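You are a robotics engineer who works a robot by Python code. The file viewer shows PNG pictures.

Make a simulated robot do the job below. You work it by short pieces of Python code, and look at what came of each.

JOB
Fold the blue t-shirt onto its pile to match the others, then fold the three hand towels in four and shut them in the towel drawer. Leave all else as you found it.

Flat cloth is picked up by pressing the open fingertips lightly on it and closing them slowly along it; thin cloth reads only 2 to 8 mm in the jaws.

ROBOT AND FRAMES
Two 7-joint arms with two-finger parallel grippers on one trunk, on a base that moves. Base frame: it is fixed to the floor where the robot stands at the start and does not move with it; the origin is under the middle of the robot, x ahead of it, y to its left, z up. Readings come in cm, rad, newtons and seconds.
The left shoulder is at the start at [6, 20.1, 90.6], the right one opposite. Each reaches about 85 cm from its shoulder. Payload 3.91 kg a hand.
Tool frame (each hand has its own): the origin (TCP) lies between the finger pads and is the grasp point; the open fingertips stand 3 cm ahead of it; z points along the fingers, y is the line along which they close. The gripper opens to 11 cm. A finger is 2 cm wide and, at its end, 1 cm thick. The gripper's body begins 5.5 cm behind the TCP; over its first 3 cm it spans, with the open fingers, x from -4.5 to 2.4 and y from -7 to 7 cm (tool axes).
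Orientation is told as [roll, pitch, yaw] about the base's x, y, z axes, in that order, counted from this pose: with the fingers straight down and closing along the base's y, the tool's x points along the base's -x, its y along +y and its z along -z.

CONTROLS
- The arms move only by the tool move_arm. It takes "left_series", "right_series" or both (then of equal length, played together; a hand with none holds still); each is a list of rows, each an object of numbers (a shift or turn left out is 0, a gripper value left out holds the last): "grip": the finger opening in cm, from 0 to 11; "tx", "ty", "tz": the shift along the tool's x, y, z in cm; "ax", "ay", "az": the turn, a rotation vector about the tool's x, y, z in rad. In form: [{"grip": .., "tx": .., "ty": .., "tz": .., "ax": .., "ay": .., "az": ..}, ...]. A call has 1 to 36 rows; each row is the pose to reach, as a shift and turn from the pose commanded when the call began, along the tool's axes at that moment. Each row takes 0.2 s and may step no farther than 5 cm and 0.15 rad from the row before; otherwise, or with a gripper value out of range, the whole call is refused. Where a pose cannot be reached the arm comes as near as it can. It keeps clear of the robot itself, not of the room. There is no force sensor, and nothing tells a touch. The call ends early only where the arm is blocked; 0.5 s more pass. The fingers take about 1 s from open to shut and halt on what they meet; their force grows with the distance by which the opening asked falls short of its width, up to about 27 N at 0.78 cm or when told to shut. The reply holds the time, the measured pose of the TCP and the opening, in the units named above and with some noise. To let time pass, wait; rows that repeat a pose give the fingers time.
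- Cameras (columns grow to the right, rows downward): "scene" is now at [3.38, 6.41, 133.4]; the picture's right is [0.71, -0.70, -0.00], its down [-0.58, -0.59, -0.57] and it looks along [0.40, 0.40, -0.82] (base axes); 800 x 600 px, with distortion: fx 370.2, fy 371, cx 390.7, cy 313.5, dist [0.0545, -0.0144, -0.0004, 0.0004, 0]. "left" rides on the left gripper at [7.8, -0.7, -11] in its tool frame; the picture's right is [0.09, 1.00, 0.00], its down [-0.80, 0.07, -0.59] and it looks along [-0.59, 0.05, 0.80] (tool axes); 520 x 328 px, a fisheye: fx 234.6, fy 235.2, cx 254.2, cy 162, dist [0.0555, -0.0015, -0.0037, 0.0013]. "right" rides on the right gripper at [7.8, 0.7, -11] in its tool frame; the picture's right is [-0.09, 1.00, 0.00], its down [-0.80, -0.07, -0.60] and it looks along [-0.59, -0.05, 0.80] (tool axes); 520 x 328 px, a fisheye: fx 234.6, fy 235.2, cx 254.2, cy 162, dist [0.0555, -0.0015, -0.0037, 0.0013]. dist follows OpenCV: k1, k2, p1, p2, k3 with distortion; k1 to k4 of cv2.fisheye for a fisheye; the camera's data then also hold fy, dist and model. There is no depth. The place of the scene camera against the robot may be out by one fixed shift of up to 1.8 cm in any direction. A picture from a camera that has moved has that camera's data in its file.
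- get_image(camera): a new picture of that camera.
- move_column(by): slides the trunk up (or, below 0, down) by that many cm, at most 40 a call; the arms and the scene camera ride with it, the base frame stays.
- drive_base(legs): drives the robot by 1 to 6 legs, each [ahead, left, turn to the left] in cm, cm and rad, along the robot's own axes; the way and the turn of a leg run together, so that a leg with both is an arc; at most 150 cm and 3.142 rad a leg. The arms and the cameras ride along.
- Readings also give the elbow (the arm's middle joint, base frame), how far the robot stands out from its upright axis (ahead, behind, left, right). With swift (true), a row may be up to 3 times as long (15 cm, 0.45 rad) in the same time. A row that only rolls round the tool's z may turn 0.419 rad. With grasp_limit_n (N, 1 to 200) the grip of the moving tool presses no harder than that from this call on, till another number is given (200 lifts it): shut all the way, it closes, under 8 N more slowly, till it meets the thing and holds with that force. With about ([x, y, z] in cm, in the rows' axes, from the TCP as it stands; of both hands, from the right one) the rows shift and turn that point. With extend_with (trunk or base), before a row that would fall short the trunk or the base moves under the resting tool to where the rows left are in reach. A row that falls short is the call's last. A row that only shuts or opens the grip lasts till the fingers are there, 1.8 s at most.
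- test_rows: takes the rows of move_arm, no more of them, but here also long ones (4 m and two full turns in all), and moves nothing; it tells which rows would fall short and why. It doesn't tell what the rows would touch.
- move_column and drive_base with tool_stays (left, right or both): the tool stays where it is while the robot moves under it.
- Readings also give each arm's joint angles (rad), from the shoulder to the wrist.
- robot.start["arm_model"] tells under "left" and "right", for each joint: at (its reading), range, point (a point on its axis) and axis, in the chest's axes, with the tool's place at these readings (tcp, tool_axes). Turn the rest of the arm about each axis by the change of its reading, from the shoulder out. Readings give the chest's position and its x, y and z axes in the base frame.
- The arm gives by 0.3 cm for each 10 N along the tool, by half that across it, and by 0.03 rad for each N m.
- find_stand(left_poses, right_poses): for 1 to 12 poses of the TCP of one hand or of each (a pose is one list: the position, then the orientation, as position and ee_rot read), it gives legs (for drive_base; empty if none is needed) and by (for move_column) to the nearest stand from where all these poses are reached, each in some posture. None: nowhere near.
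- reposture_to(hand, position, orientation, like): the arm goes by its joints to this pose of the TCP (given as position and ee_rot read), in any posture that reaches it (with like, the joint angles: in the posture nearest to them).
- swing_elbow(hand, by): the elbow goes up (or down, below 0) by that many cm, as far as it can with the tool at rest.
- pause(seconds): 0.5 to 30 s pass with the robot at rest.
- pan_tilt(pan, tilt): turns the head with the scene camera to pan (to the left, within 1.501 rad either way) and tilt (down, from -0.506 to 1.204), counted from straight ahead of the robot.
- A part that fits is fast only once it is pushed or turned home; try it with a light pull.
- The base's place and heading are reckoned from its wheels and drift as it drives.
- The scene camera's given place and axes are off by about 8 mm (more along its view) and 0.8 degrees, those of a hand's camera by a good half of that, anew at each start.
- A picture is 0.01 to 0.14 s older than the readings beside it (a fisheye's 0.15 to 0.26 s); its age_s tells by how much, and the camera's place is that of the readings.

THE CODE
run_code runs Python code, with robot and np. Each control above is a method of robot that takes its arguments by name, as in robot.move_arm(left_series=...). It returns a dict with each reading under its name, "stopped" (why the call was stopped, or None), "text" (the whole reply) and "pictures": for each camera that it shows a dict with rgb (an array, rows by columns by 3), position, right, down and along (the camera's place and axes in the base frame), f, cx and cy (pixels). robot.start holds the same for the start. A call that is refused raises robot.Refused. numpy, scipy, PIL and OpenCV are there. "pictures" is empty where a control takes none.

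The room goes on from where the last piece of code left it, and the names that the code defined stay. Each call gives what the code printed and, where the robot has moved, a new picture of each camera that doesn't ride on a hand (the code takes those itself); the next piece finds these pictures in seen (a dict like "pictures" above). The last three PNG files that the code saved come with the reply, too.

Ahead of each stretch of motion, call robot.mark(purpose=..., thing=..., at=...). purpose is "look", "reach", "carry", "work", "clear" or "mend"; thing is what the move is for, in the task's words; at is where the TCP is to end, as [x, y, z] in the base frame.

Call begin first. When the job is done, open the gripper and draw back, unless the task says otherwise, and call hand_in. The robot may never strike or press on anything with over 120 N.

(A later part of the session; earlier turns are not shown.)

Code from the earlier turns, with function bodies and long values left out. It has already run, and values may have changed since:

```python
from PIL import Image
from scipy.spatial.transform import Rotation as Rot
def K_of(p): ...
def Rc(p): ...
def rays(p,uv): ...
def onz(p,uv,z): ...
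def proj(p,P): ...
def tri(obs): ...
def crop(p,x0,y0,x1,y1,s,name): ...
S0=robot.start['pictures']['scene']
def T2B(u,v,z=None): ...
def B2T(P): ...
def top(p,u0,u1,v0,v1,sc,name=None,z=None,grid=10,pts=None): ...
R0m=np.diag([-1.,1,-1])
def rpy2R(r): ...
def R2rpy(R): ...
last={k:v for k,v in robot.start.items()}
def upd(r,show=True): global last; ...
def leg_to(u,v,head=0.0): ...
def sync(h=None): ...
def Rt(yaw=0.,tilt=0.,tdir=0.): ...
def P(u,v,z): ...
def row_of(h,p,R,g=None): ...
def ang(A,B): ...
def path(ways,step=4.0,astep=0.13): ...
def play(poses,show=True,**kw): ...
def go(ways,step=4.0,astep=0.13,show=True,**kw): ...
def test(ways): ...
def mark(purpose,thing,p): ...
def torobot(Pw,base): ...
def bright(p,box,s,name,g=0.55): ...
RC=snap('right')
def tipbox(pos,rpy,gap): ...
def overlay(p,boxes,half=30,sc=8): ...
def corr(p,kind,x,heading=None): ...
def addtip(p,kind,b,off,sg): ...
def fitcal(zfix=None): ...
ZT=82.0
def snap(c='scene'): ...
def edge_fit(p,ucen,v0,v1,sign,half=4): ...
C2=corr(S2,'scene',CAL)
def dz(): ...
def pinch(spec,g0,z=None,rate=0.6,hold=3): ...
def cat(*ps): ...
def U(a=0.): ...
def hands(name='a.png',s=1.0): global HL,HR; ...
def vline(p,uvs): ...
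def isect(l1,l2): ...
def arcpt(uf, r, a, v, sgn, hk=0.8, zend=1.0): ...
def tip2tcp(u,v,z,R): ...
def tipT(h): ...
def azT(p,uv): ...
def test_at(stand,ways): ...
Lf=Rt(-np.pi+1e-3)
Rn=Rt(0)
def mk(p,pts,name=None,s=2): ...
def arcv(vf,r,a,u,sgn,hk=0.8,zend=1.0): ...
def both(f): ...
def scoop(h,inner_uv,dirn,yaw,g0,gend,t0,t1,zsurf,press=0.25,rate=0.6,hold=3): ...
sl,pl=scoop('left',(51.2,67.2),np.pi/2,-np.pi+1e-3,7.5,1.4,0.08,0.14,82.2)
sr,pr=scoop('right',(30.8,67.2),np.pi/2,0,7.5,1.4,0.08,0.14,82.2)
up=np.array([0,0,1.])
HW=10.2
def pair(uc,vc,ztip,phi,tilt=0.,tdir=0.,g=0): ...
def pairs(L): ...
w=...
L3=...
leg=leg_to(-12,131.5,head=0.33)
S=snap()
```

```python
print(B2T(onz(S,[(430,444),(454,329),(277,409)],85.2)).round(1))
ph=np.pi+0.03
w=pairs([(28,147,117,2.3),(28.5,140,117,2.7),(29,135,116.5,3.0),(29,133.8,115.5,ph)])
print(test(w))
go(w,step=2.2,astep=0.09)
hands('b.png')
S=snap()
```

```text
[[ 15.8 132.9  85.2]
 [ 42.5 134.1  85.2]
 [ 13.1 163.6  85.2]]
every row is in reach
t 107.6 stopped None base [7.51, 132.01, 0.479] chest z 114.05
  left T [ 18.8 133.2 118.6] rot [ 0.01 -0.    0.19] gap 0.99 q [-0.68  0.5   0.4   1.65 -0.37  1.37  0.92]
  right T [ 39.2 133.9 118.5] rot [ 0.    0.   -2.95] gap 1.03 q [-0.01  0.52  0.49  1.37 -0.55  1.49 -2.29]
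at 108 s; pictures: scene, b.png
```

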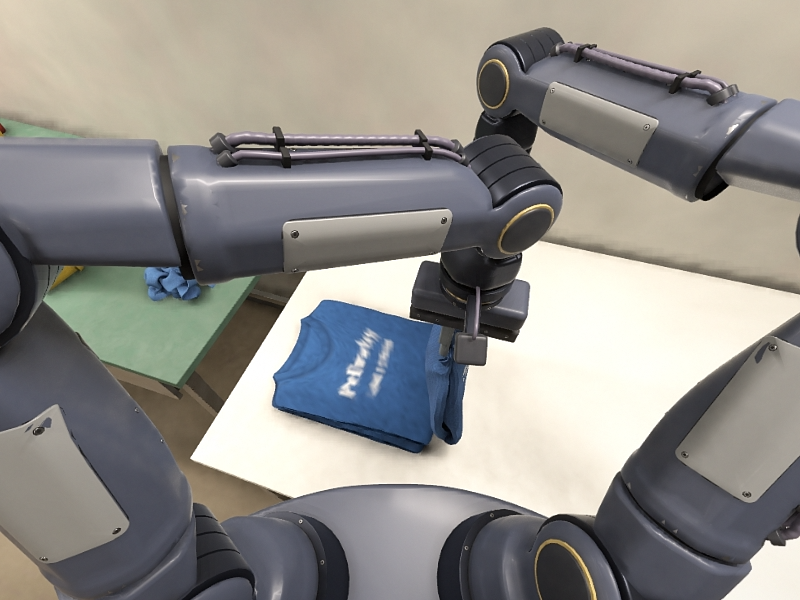

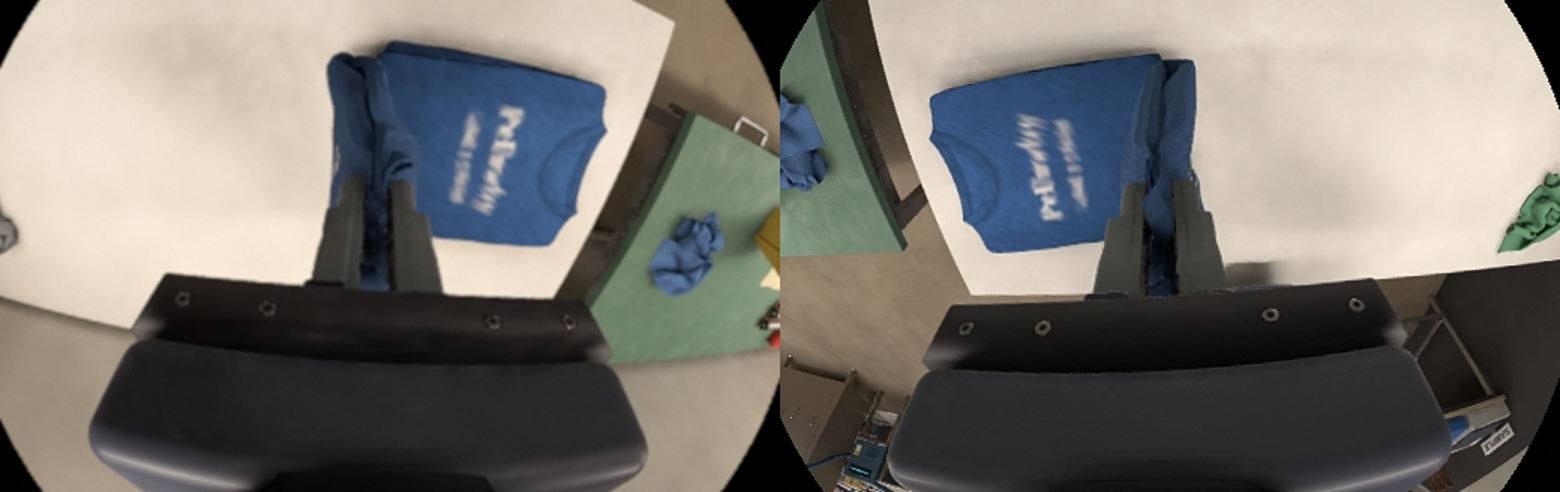

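```python
print(B2T(onz(HL,[(332/1.5,57/1.5),(376/1.5,60/1.5)],87.3)).round(1),B2T(onz(HR,[((1195-780)/1.5,61/1.5),((1162-780)/1.5,61/1.5)],87.3)).round(1))
w=pairs([(29,136.2,114.6,ph),(29,137.2,112.6,ph),(28.9,141,109.5,ph),(28.7,148,103.5,ph),(28.5,154,97,ph)])
go(w,step=[1.2,1.0,1.8,2.2,2.2],astep=0.09)
hands('b.png')
S=snap();top(S,5,55,120,180,14,'a.png',grid=5,z=86)
```

```text
[[ 16.7 127.9  87.3]
 [ 16.5 132.9  87.3]] [[ 41.5 129.8  87.3]
 [ 41.7 133.6  87.3]]
t 113.2 stopped None base [7.51, 132.01, 0.479] chest z 113.96
  left T [ 18.3 153.5  99.9] rot [ 0.   -0.    0.19] gap 0.99 q [-0.22  0.48  0.15  2.14 -0.61  0.75  0.55]
  right T [ 38.9 154.2 100. ] rot [ 0.    0.   -2.95] gap 1.03 q [-0.31  1.14  0.39  1.07 -0.7   1.25 -2.01]
at 113 s; pictures: scene, b.png, a.png
```

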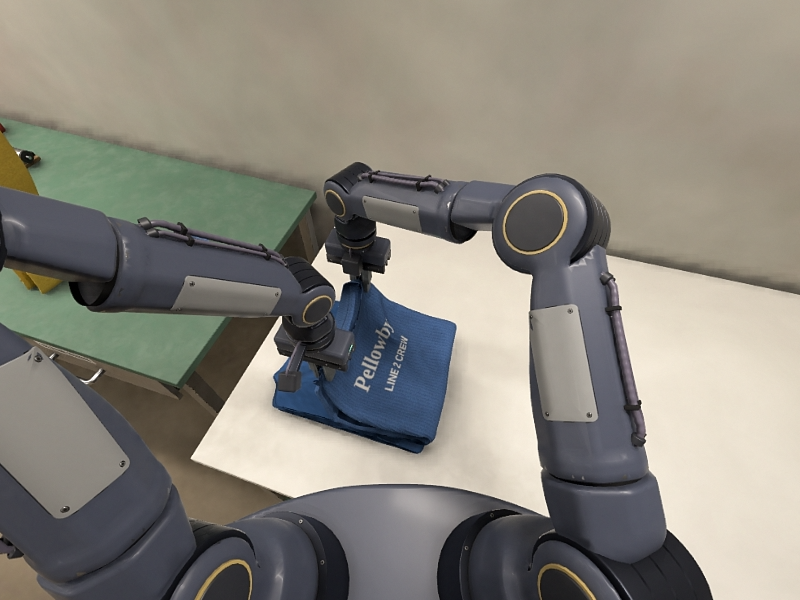

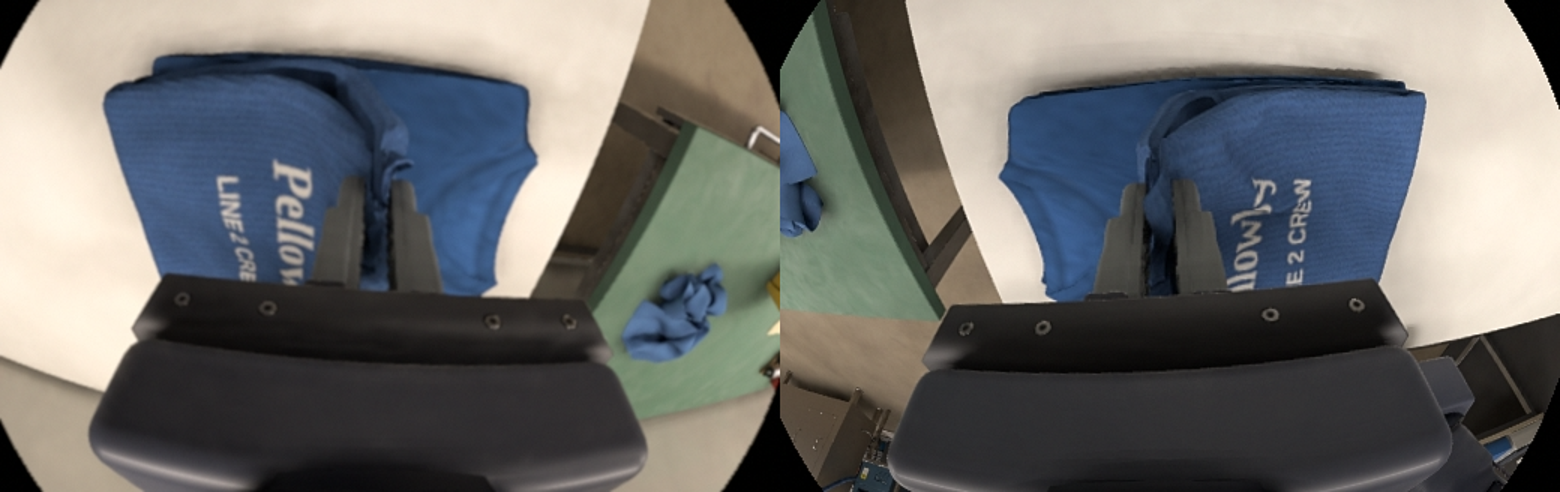

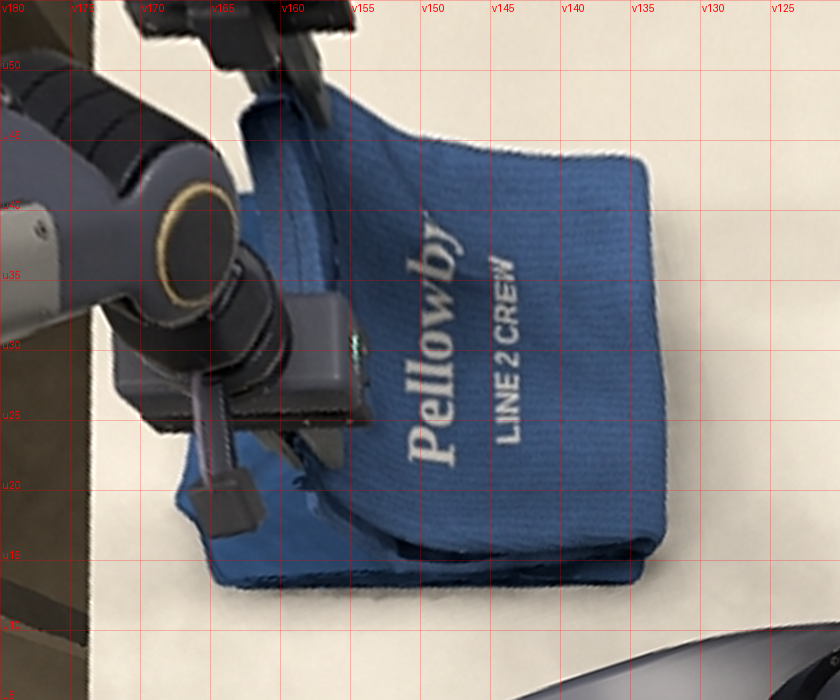

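```python
w=pairs([(28.3,158,92,ph,0.12,-np.pi/2),(28.1,160.3,88,ph,0.25,-np.pi/2)])
print(test(w))
go(w,step=[2,1.4],astep=0.09)
hands('a.png')
mark('clear','the folded blue t-shirt on its pile',P(18,166,100))
w=pairs([(28.1,160.9,88,ph,0.25,-np.pi/2,2.4),(28,162.2,87.9,ph,0.05,-np.pi/2,4.5),(27.8,168,87.7,ph,0.15,np.pi/2,4.5),(27.8,168.5,92,ph,0.15,np.pi/2,4.5),(27.8,164,99,ph,0,0,5)])
print(test(w))
go(w,step=[0.3,0.6,1.2,2,3],astep=0.1)
hands('b.png')
```

```text
every row is in reach
t 115.4 stopped None base [7.51, 132.02, 0.479] chest z 113.99
  left T [ 18.1 160.6  91. ] rot [-0.25  0.    0.19] gap 0.99 q [ 0.3   0.67  0.22  2.08 -0.53  0.53  0.08]
  right T [ 38.3 161.3  91. ] rot [ 0.25 -0.01 -2.95] gap 1.03 q [-0.55  1.71  0.3   0.22 -0.74  1.64 -2.16]
every row is in reach
t 119.1 stopped None base [7.51, 132.01, 0.479] chest z 114.03
  left T [ 17.6 163.5 102.1] rot [0.   0.   0.19] gap 5.01 q [-0.04  0.34  0.04  2.08 -0.52  0.82  0.15]
  right T [ 37.9 164.3 102.1] rot [-0.    0.   -2.95] gap 4.99 q [-0.53  1.42  0.38  0.49 -0.66  1.5  -2.09]
at 119 s; pictures: scene, a.png, b.png
```

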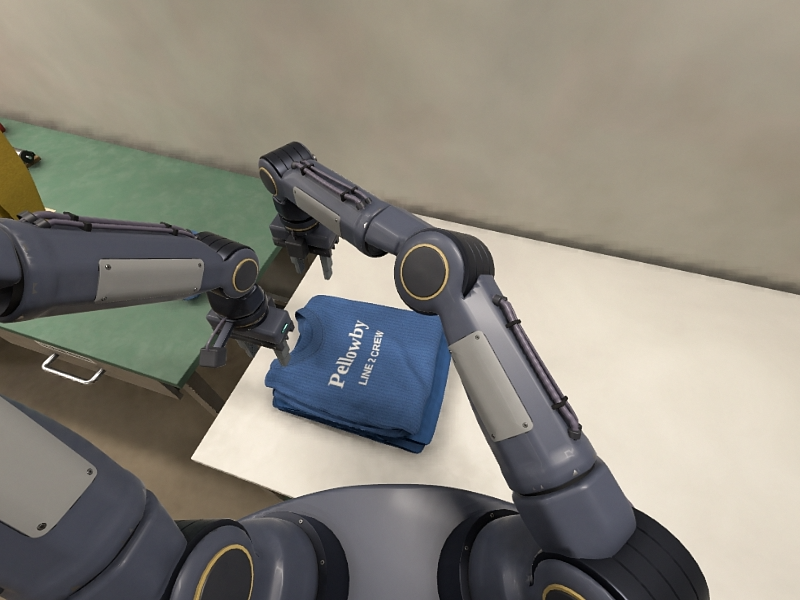

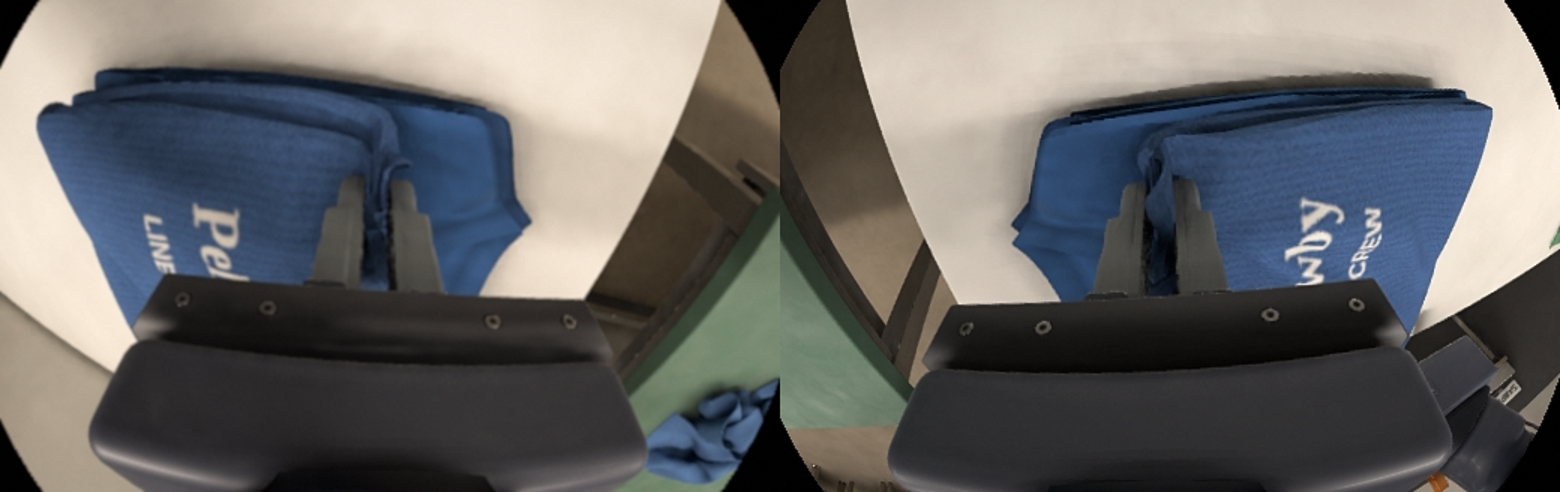

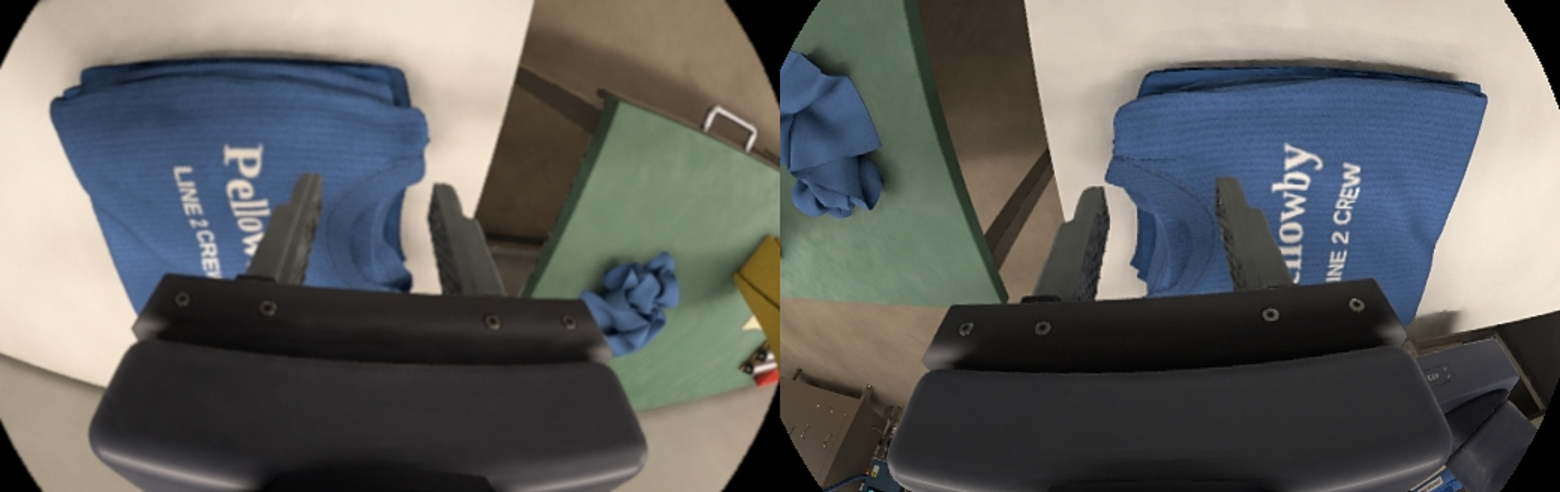

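```python
def RP(x,y,z):
    bx,by,h=last['robot x, y, heading'];return np.array([bx+np.cos(h)*x-np.sin(h)*y,by+np.sin(h)*x+np.cos(h)*y,z])
def RY(yaw): return Rot.from_euler('z',last['robot x, y, heading'][2]+yaw).as_matrix()@R0m
w={'left':[(RP(34,40,103),RY(-0.8),5),(RP(30,46,103),RY(-1.2),5)],'right':[(RP(48,-15,104),RY(2.1),5),(RP(32,-46,103),RY(1.2),5)]}
mark('clear','the folded blue t-shirt on its pile',w['right'][-1][0])
print(test(w));go(w,step=4.7,astep=0.14)
S=snap();top(S,5,55,120,180,14,'a.png',grid=5,z=87);crop(S,240,270,480,470,4,'b.png')
```

```text
every row is in reach
t 123.0 stopped None base [7.51, 132.01, 0.479] chest z 114.08
  left T [  2.3 184.3 103.1] rot [ 0.01 -0.   -0.72] gap 5.01 q [ 0.64  0.14 -0.08  1.96 -0.34  0.83 -1.72]
  right T [ 33.   97.7 103.1] rot [-0.    0.    1.68] gap 4.99 q [ 0.61  0.18 -0.08  1.91 -0.34  0.85 -1.69]
at 123 s; pictures: scene, a.png, b.png
```

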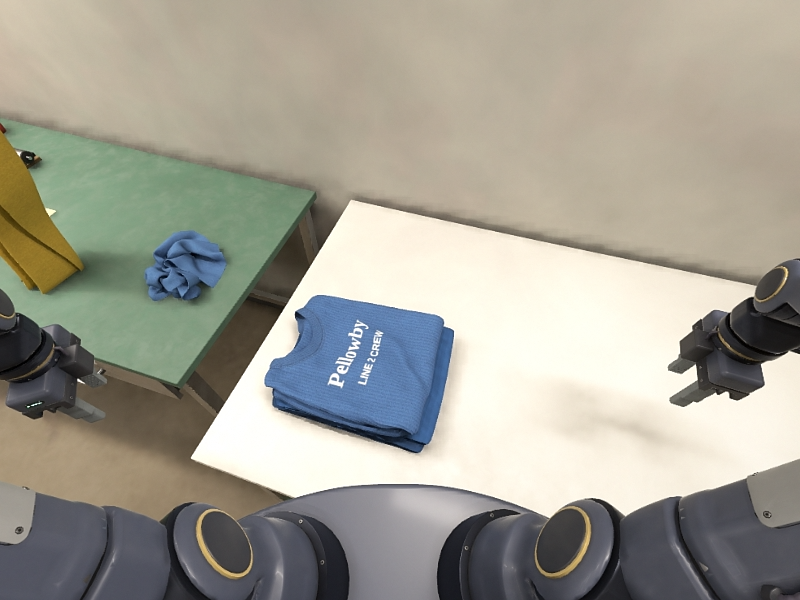

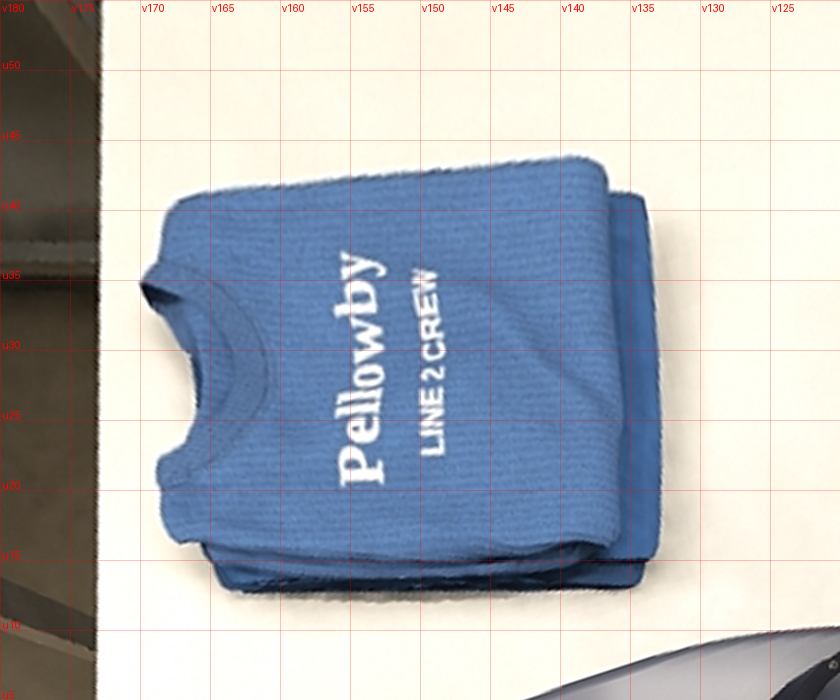

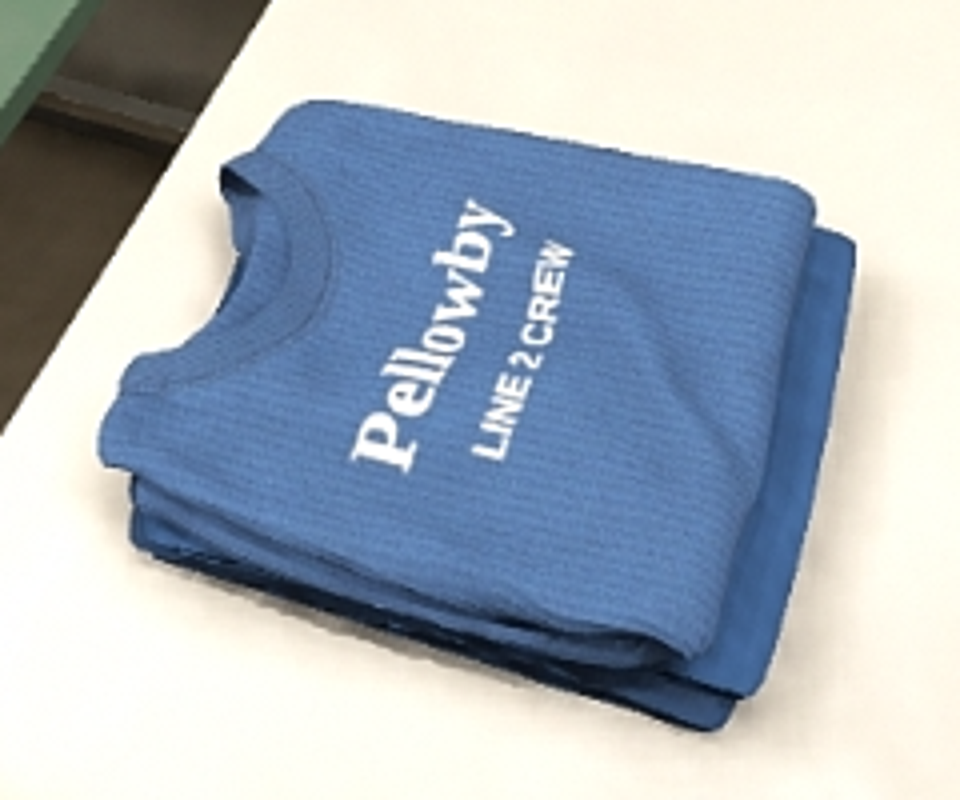

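```python
Rq=Rt(np.pi/2+0.03)
mark('mend','square the blue t-shirt on its pile',P(29.3,139.5,89.3))
w={'right':[(P(29.3,135,97),Rq,11),(P(29.3,142,92),Rq,11),(P(29.3,142,89.3),Rq,11)]}
print(test(w));go(w,step=[4.5,3,0.9]);print(dz())
hands('b.png')
```

```text
every row is in reach
t 126.3 stopped None base [7.51, 132.01, 0.479] chest z 114.11
  left T [  2.2 184.5 103. ] rot [ 0.01 -0.   -0.72] gap 5.01 q [ 0.65  0.14 -0.08  1.96 -0.34  0.83 -1.73]
  right T [ 29.2 142.   89.7] rot [0.01 0.   1.77] gap 10.97 q [-0.34  0.96  0.06  1.8  -0.66  0.63 -0.31]
{'left': np.float64(0.01), 'right': np.float64(0.43)}
at 127 s; pictures: scene, b.png
```

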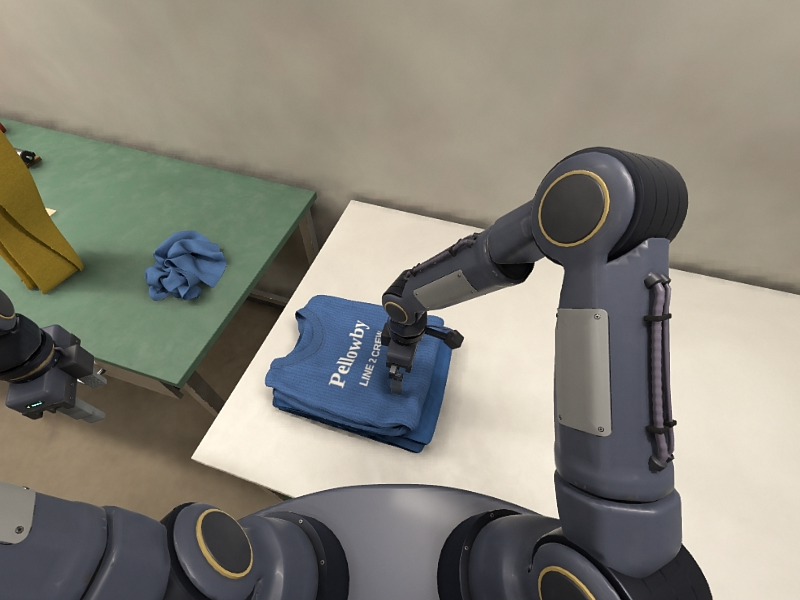

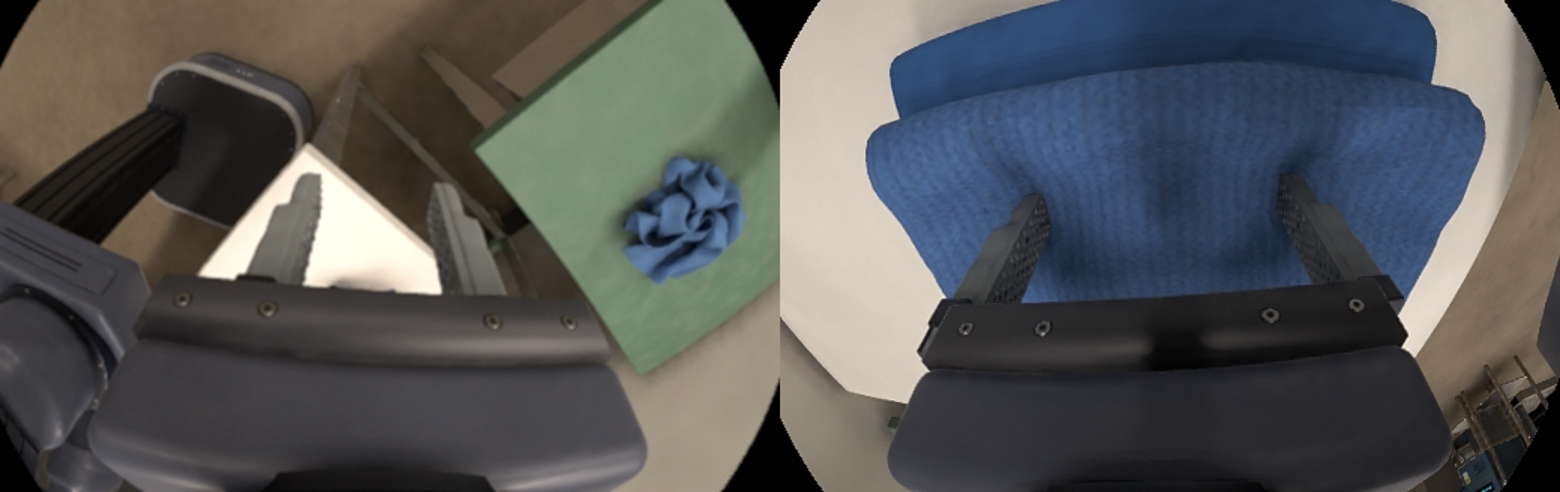

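```python
go({'right':[(P(29.3,141.6,89.65),Rq,11),(P(29.3,139.3,89.65),Rq,11),(P(29.3,139.3,93),Rq,11),(P(30,122,101),Rq,8),(RP(32,-46,103),RY(1.2),5)]},step=[0.5,0.5,1.7,4.5,4.5])
S=snap();top(S,5,55,120,180,14,'a.png',grid=5,z=87.3);crop(S,240,270,480,470,4,'b.png')
```

```text
t 131.5 stopped None base [7.51, 132.01, 0.479] chest z 114.01
  left T [  2.3 184.4 103.1] rot [ 0.01 -0.   -0.72] gap 5.01 q [ 0.65  0.14 -0.08  1.96 -0.34  0.83 -1.73]
  right T [ 33.   97.6 102.9] rot [-0.   -0.    1.68] gap 4.93 q [ 0.59  0.18 -0.11  1.91 -0.33  0.85 -1.7 ]
at 131 s; pictures: scene, a.png, b.png
```

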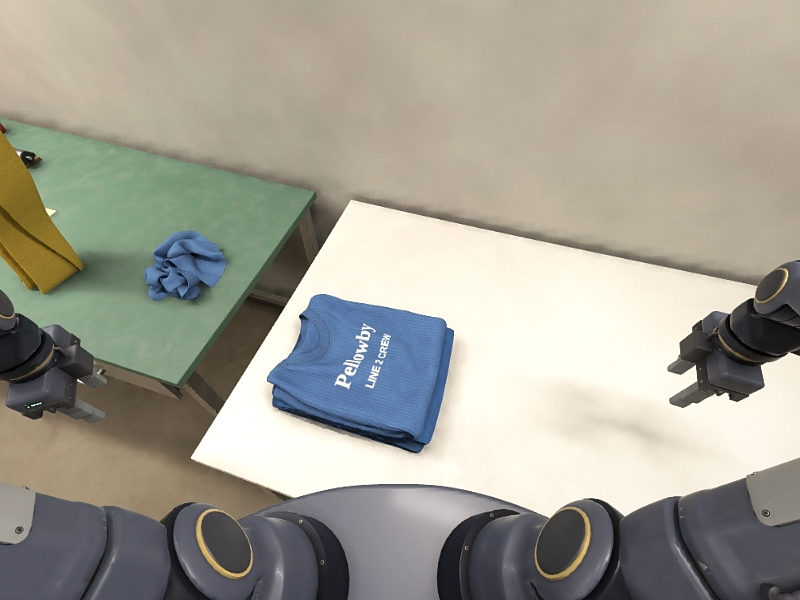

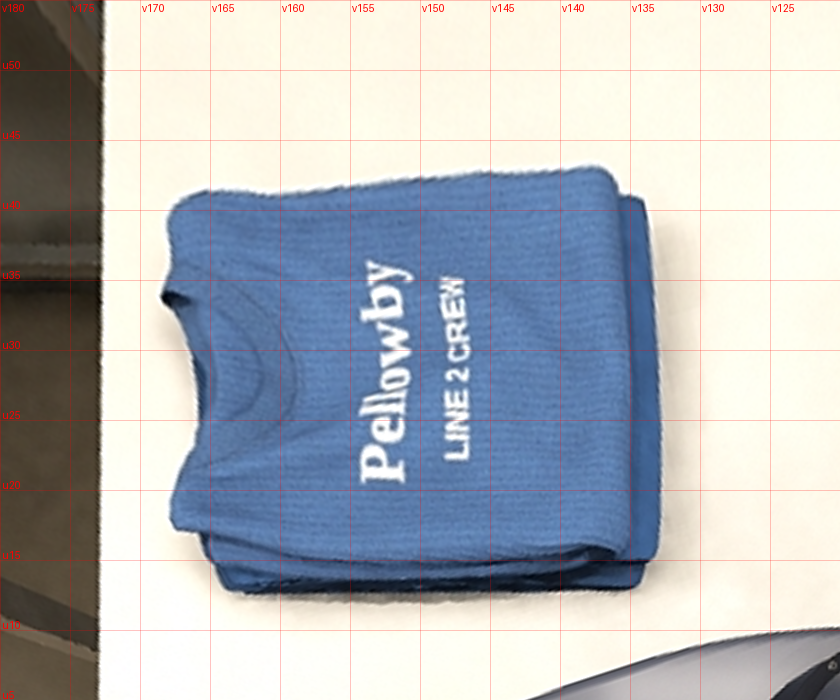

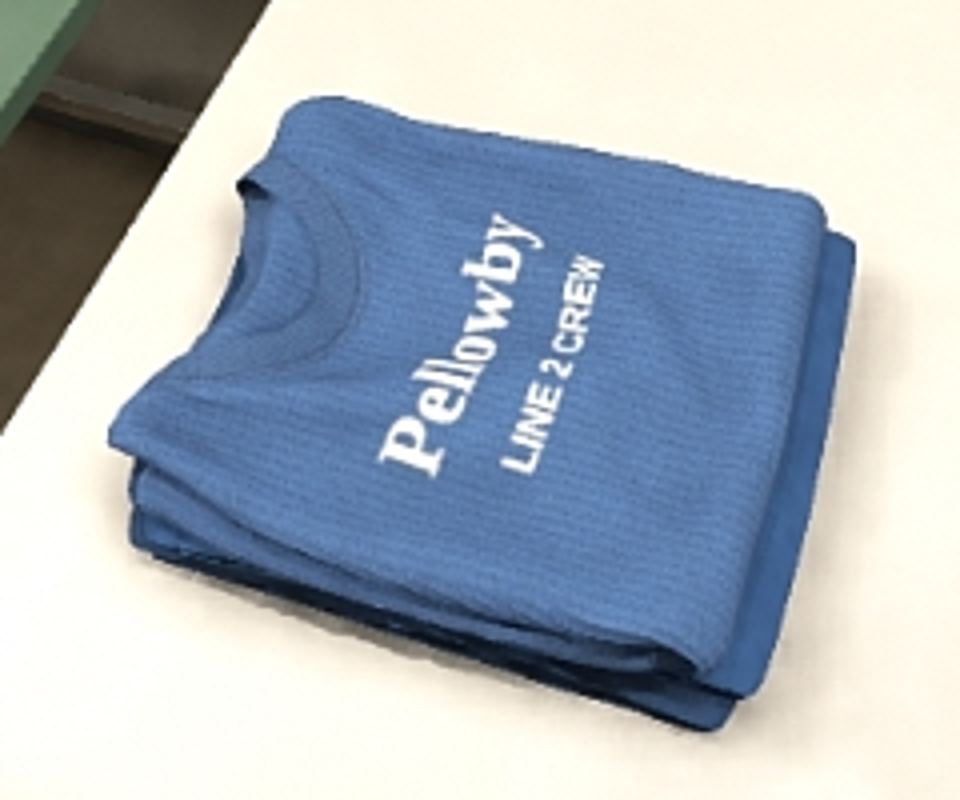

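```python
hands('a.png')
q=proj(HL,[P(28,166,86)]);print(q,proj(HR,[P(28,135,86)]))
x,y=q[0];bright(HL,(int(x-90),int(y-60),int(x+90),int(y+60)),6,'b.png',g=0.8)
```

```text
[[280.1354269 233.2956679]] [[299.43325594 247.80339423]]
at 131 s; pictures: a.png, b.png
```

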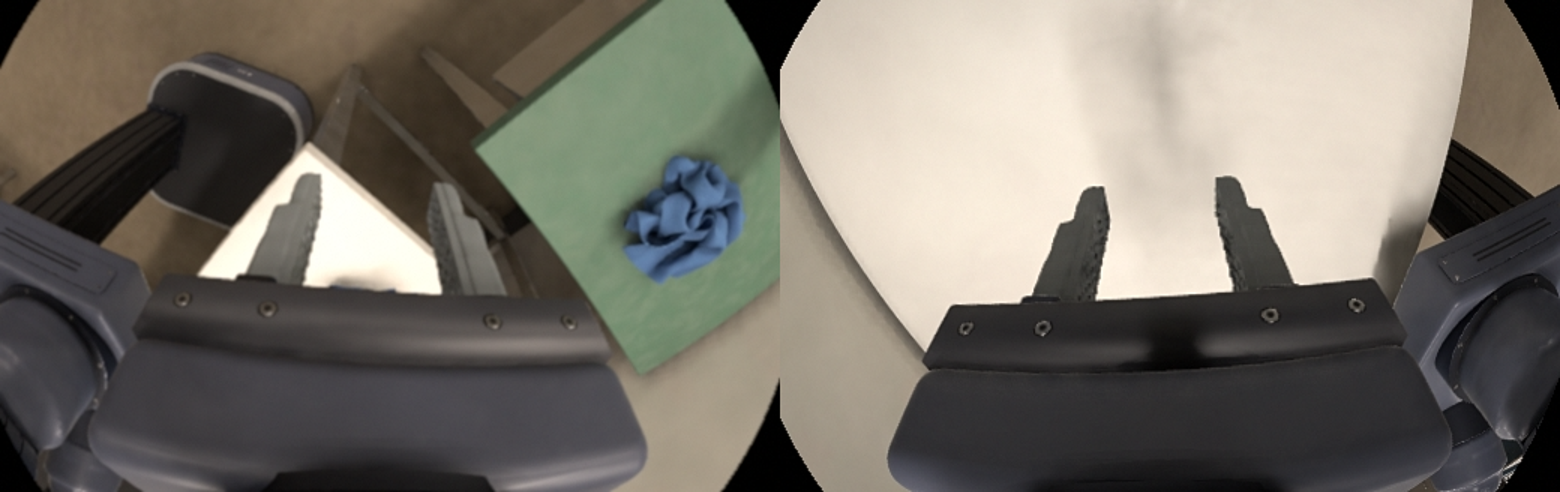

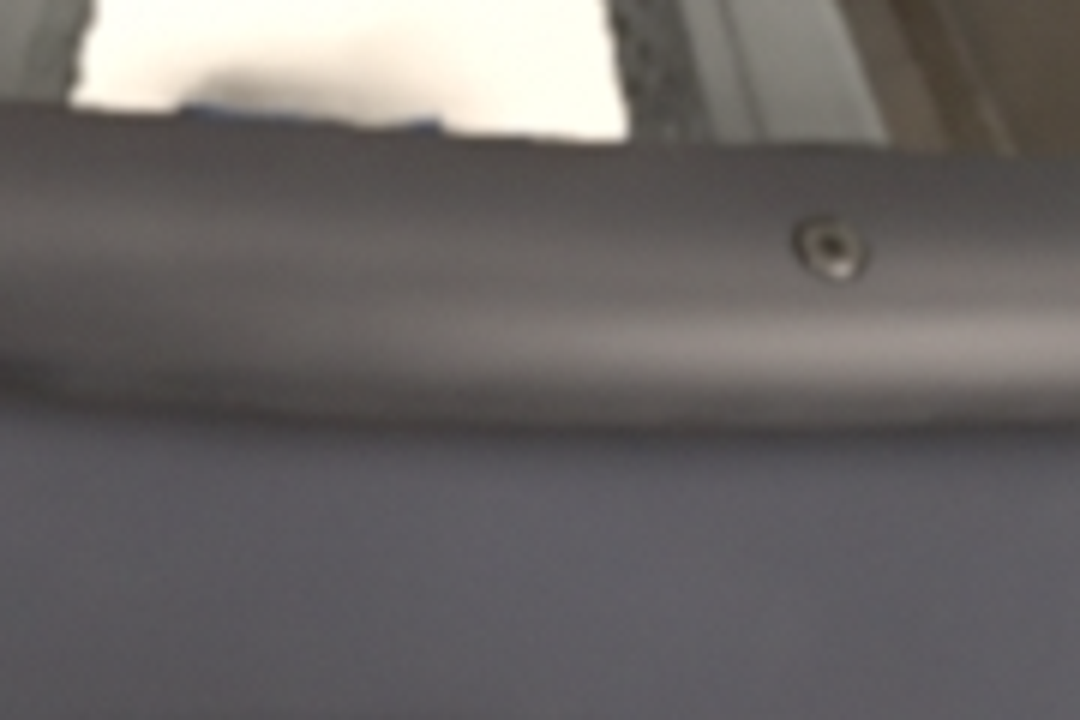

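```python
mark('reach','the hand towels',P(12,20,103))
leg=leg_to(-24,58,head=0.0);print(leg)
r=upd(robot.drive_base(legs=[leg]));sync()
print(B2T(np.r_[last['robot x, y, heading'][:2],0]))
S=snap();top(S,-5,85,-5,90,11,'a.png',grid=5,z=ZT+1);hands('b.png')
print(edge_fit(S,81.4,10,150,1),edge_fit(S,0,10,110,-1))
```

```text
[-23.685494053859937, -70.97817689886641, -0.31699999999999995]
t 135.6 stopped None base [8.14, 57.19, 0.172] chest z 114.1
  left T [  6.4 103.9 103.1] rot [ 0.01  0.   -1.03] gap 5.01 q [ 0.65  0.14 -0.08  1.96 -0.34  0.83 -1.73]
  right T [  9.   12.  102.9] rot [-0.    0.    1.37] gap 4.93 q [ 0.59  0.18 -0.11  1.91 -0.33  0.85 -1.7 ]
[-23.31149519  57.57622805   0.        ]
(array([5.01742715e-03, 8.09223201e+01]), np.float64(1.0)) (array([ 0.00304364, -0.59021865]), np.float64(1.0))
at 136 s; pictures: scene, a.png, b.png
```

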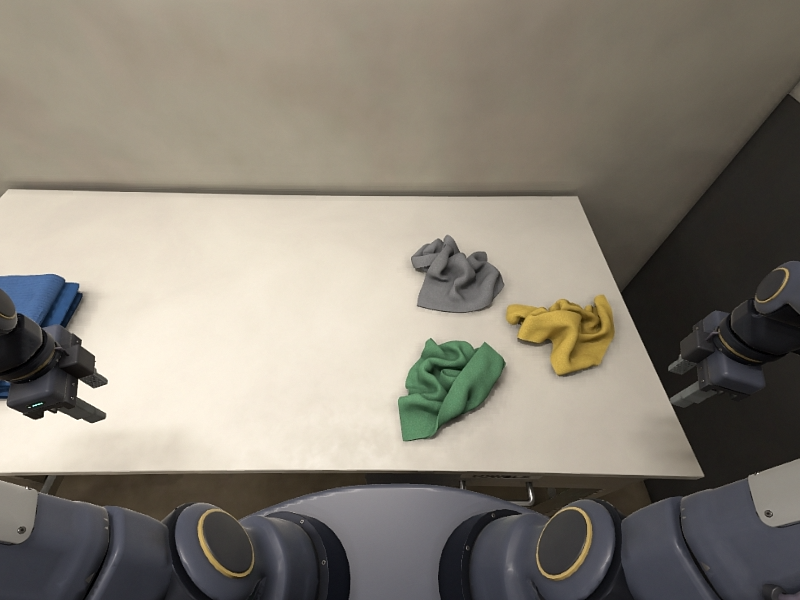

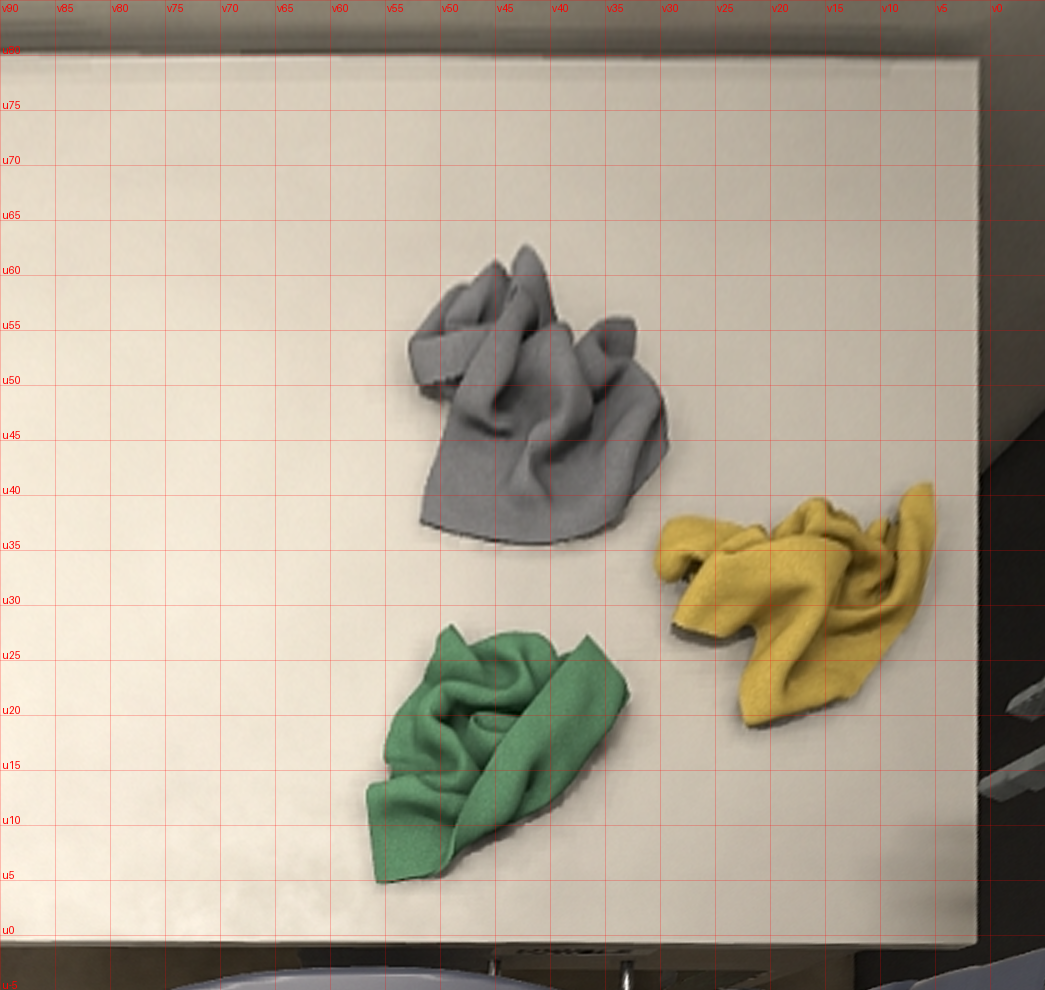

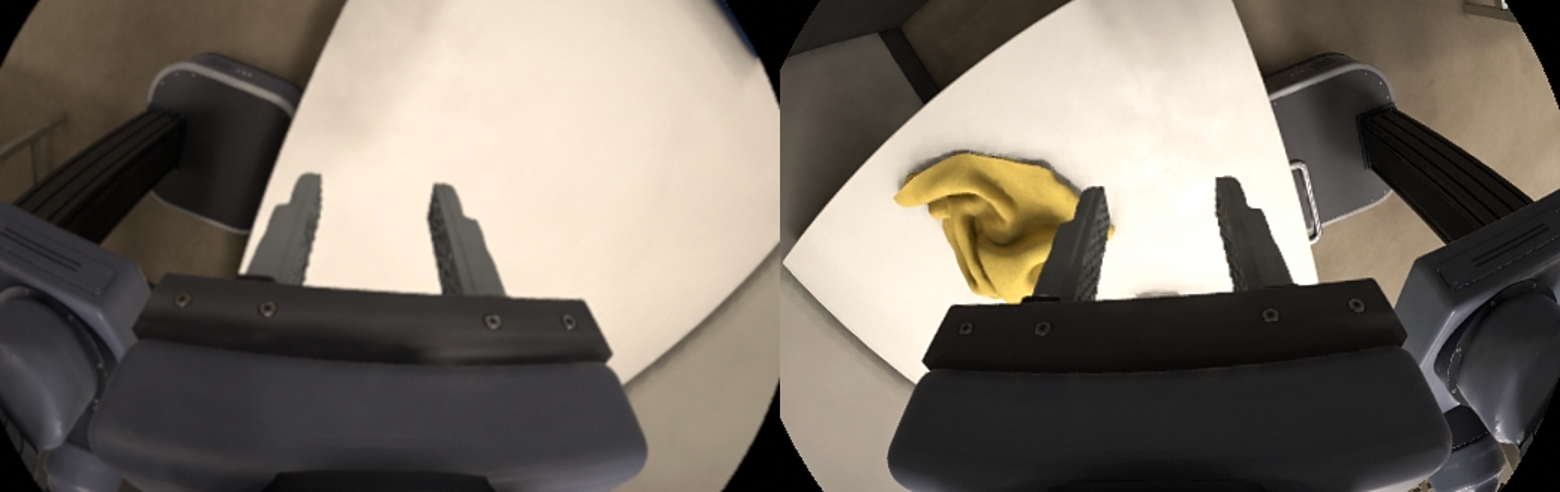

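```python
def enh(p,box,s,g=0.8):
    a=Image.fromarray((255*(p['rgb']/255.)**g).astype(np.uint8)).crop(box).resize((int((box[2]-box[0])*s),int((box[3]-box[1])*s)),Image.LANCZOS);return a
def avg(c='scene',n=4):
    ps=[snap(c) for i in range(n)];q=dict(ps[0]);q['rgb']=np.mean([p['rgb'] for p in ps],0).astype(np.uint8);return q
S=avg();ST0=S
enh(S,(385,325,520,455),8).save('a.png')
enh(S0,(320,130,480,225),6).save('b.png')
enh(RC,(150,0,370,90),5).save('c.png')
```

```text
at 136 s; pictures: a.png, b.png, c.png
```

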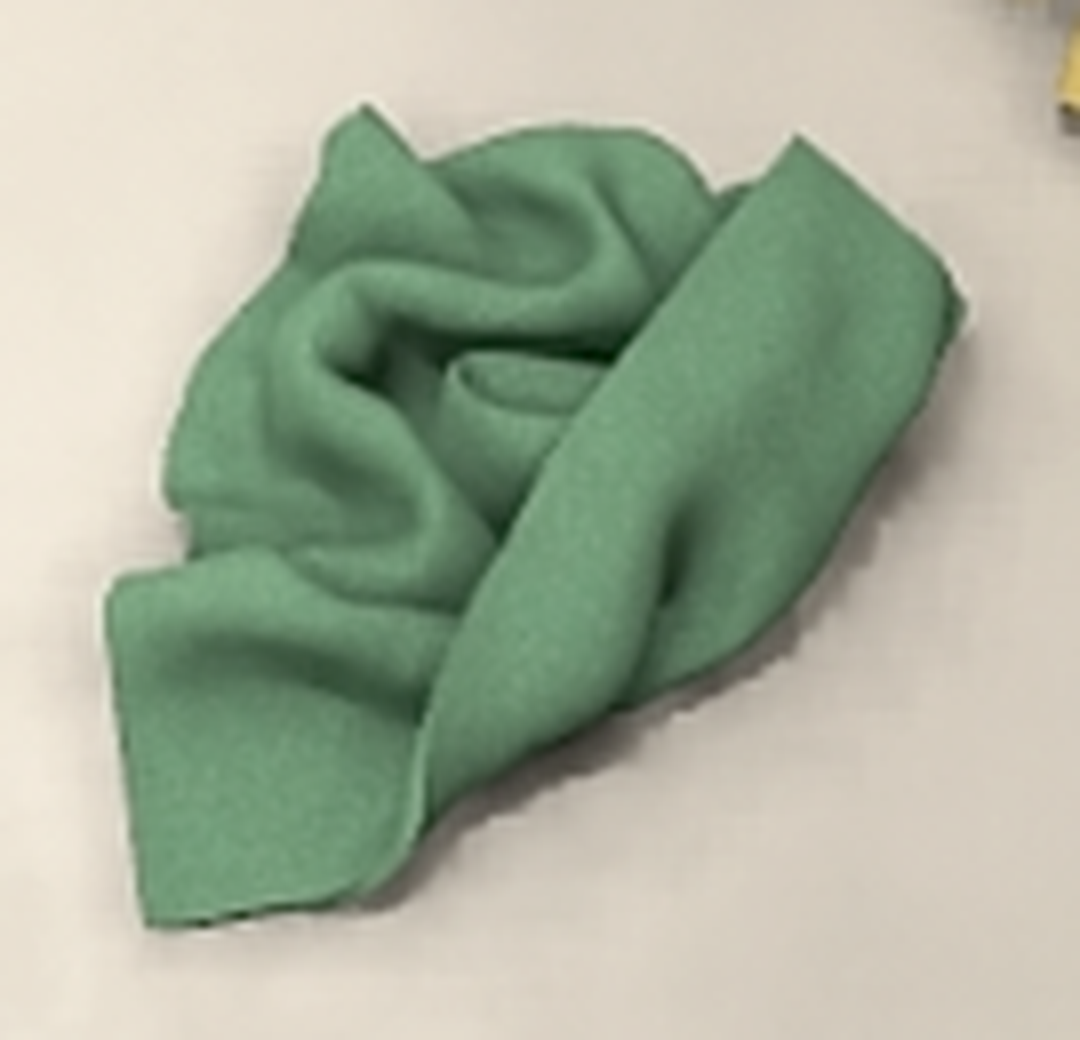

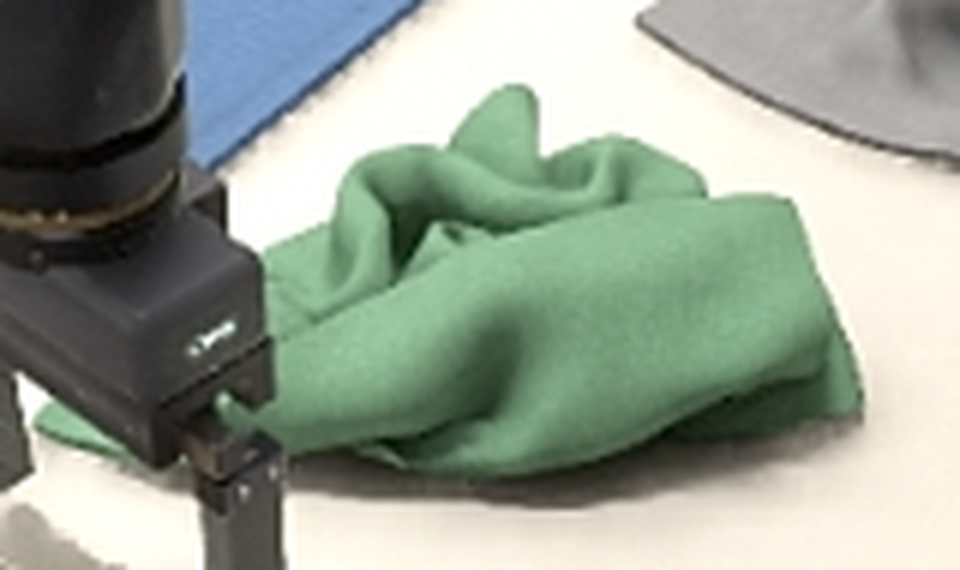

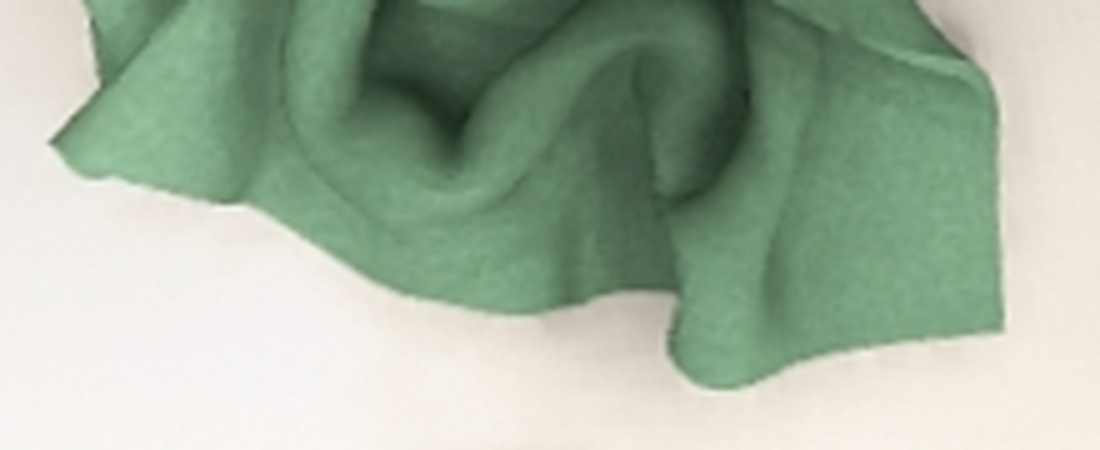

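```python
X,e=tri([(ST0,(484.8,342)),(C2,(625.5,307.5))]);print('B',B2T(X).round(1),e)
X,e=tri([(ST0,(403.2,440.8)),(C2,(557,402))]);print('A',B2T(X).round(1),e)
w={'left':[(P(8,70,97),Rt(-np.pi/2),5),(P(7.5,54,91),Rt(-np.pi/2),5)],'right':[(P(18,20,100),Rt(1.7),5),(P(27,31,96),Rt(2.2),5)]}
print(test(w))
mark('reach','the green hand towel, two corners',w['left'][-1][0])
go(w,step=4)
hands('a.png');S=snap();enh(HR,(100,0,420,200),3.5).save('b.png')
```

```text
B [24.7 37.8 87.4] [0.17, 0.17]
A [ 5.  55.7 82.8] [0.23, 0.23]
every row is in reach
t 139.3 stopped None base [8.15, 57.2, 0.173] chest z 114.1
  left T [ 7.4 54.  91.1] rot [-0.    0.   -1.41] gap 5.01 q [-0.57  0.95  0.18  2.02 -0.82  0.58 -0.11]
  right T [27.  31.1 96.1] rot [-0.    0.    2.37] gap 4.93 q [ 0.23  0.69  0.14  1.64 -0.59  0.86 -1.91]
at 139 s; pictures: scene, a.png, b.png
```

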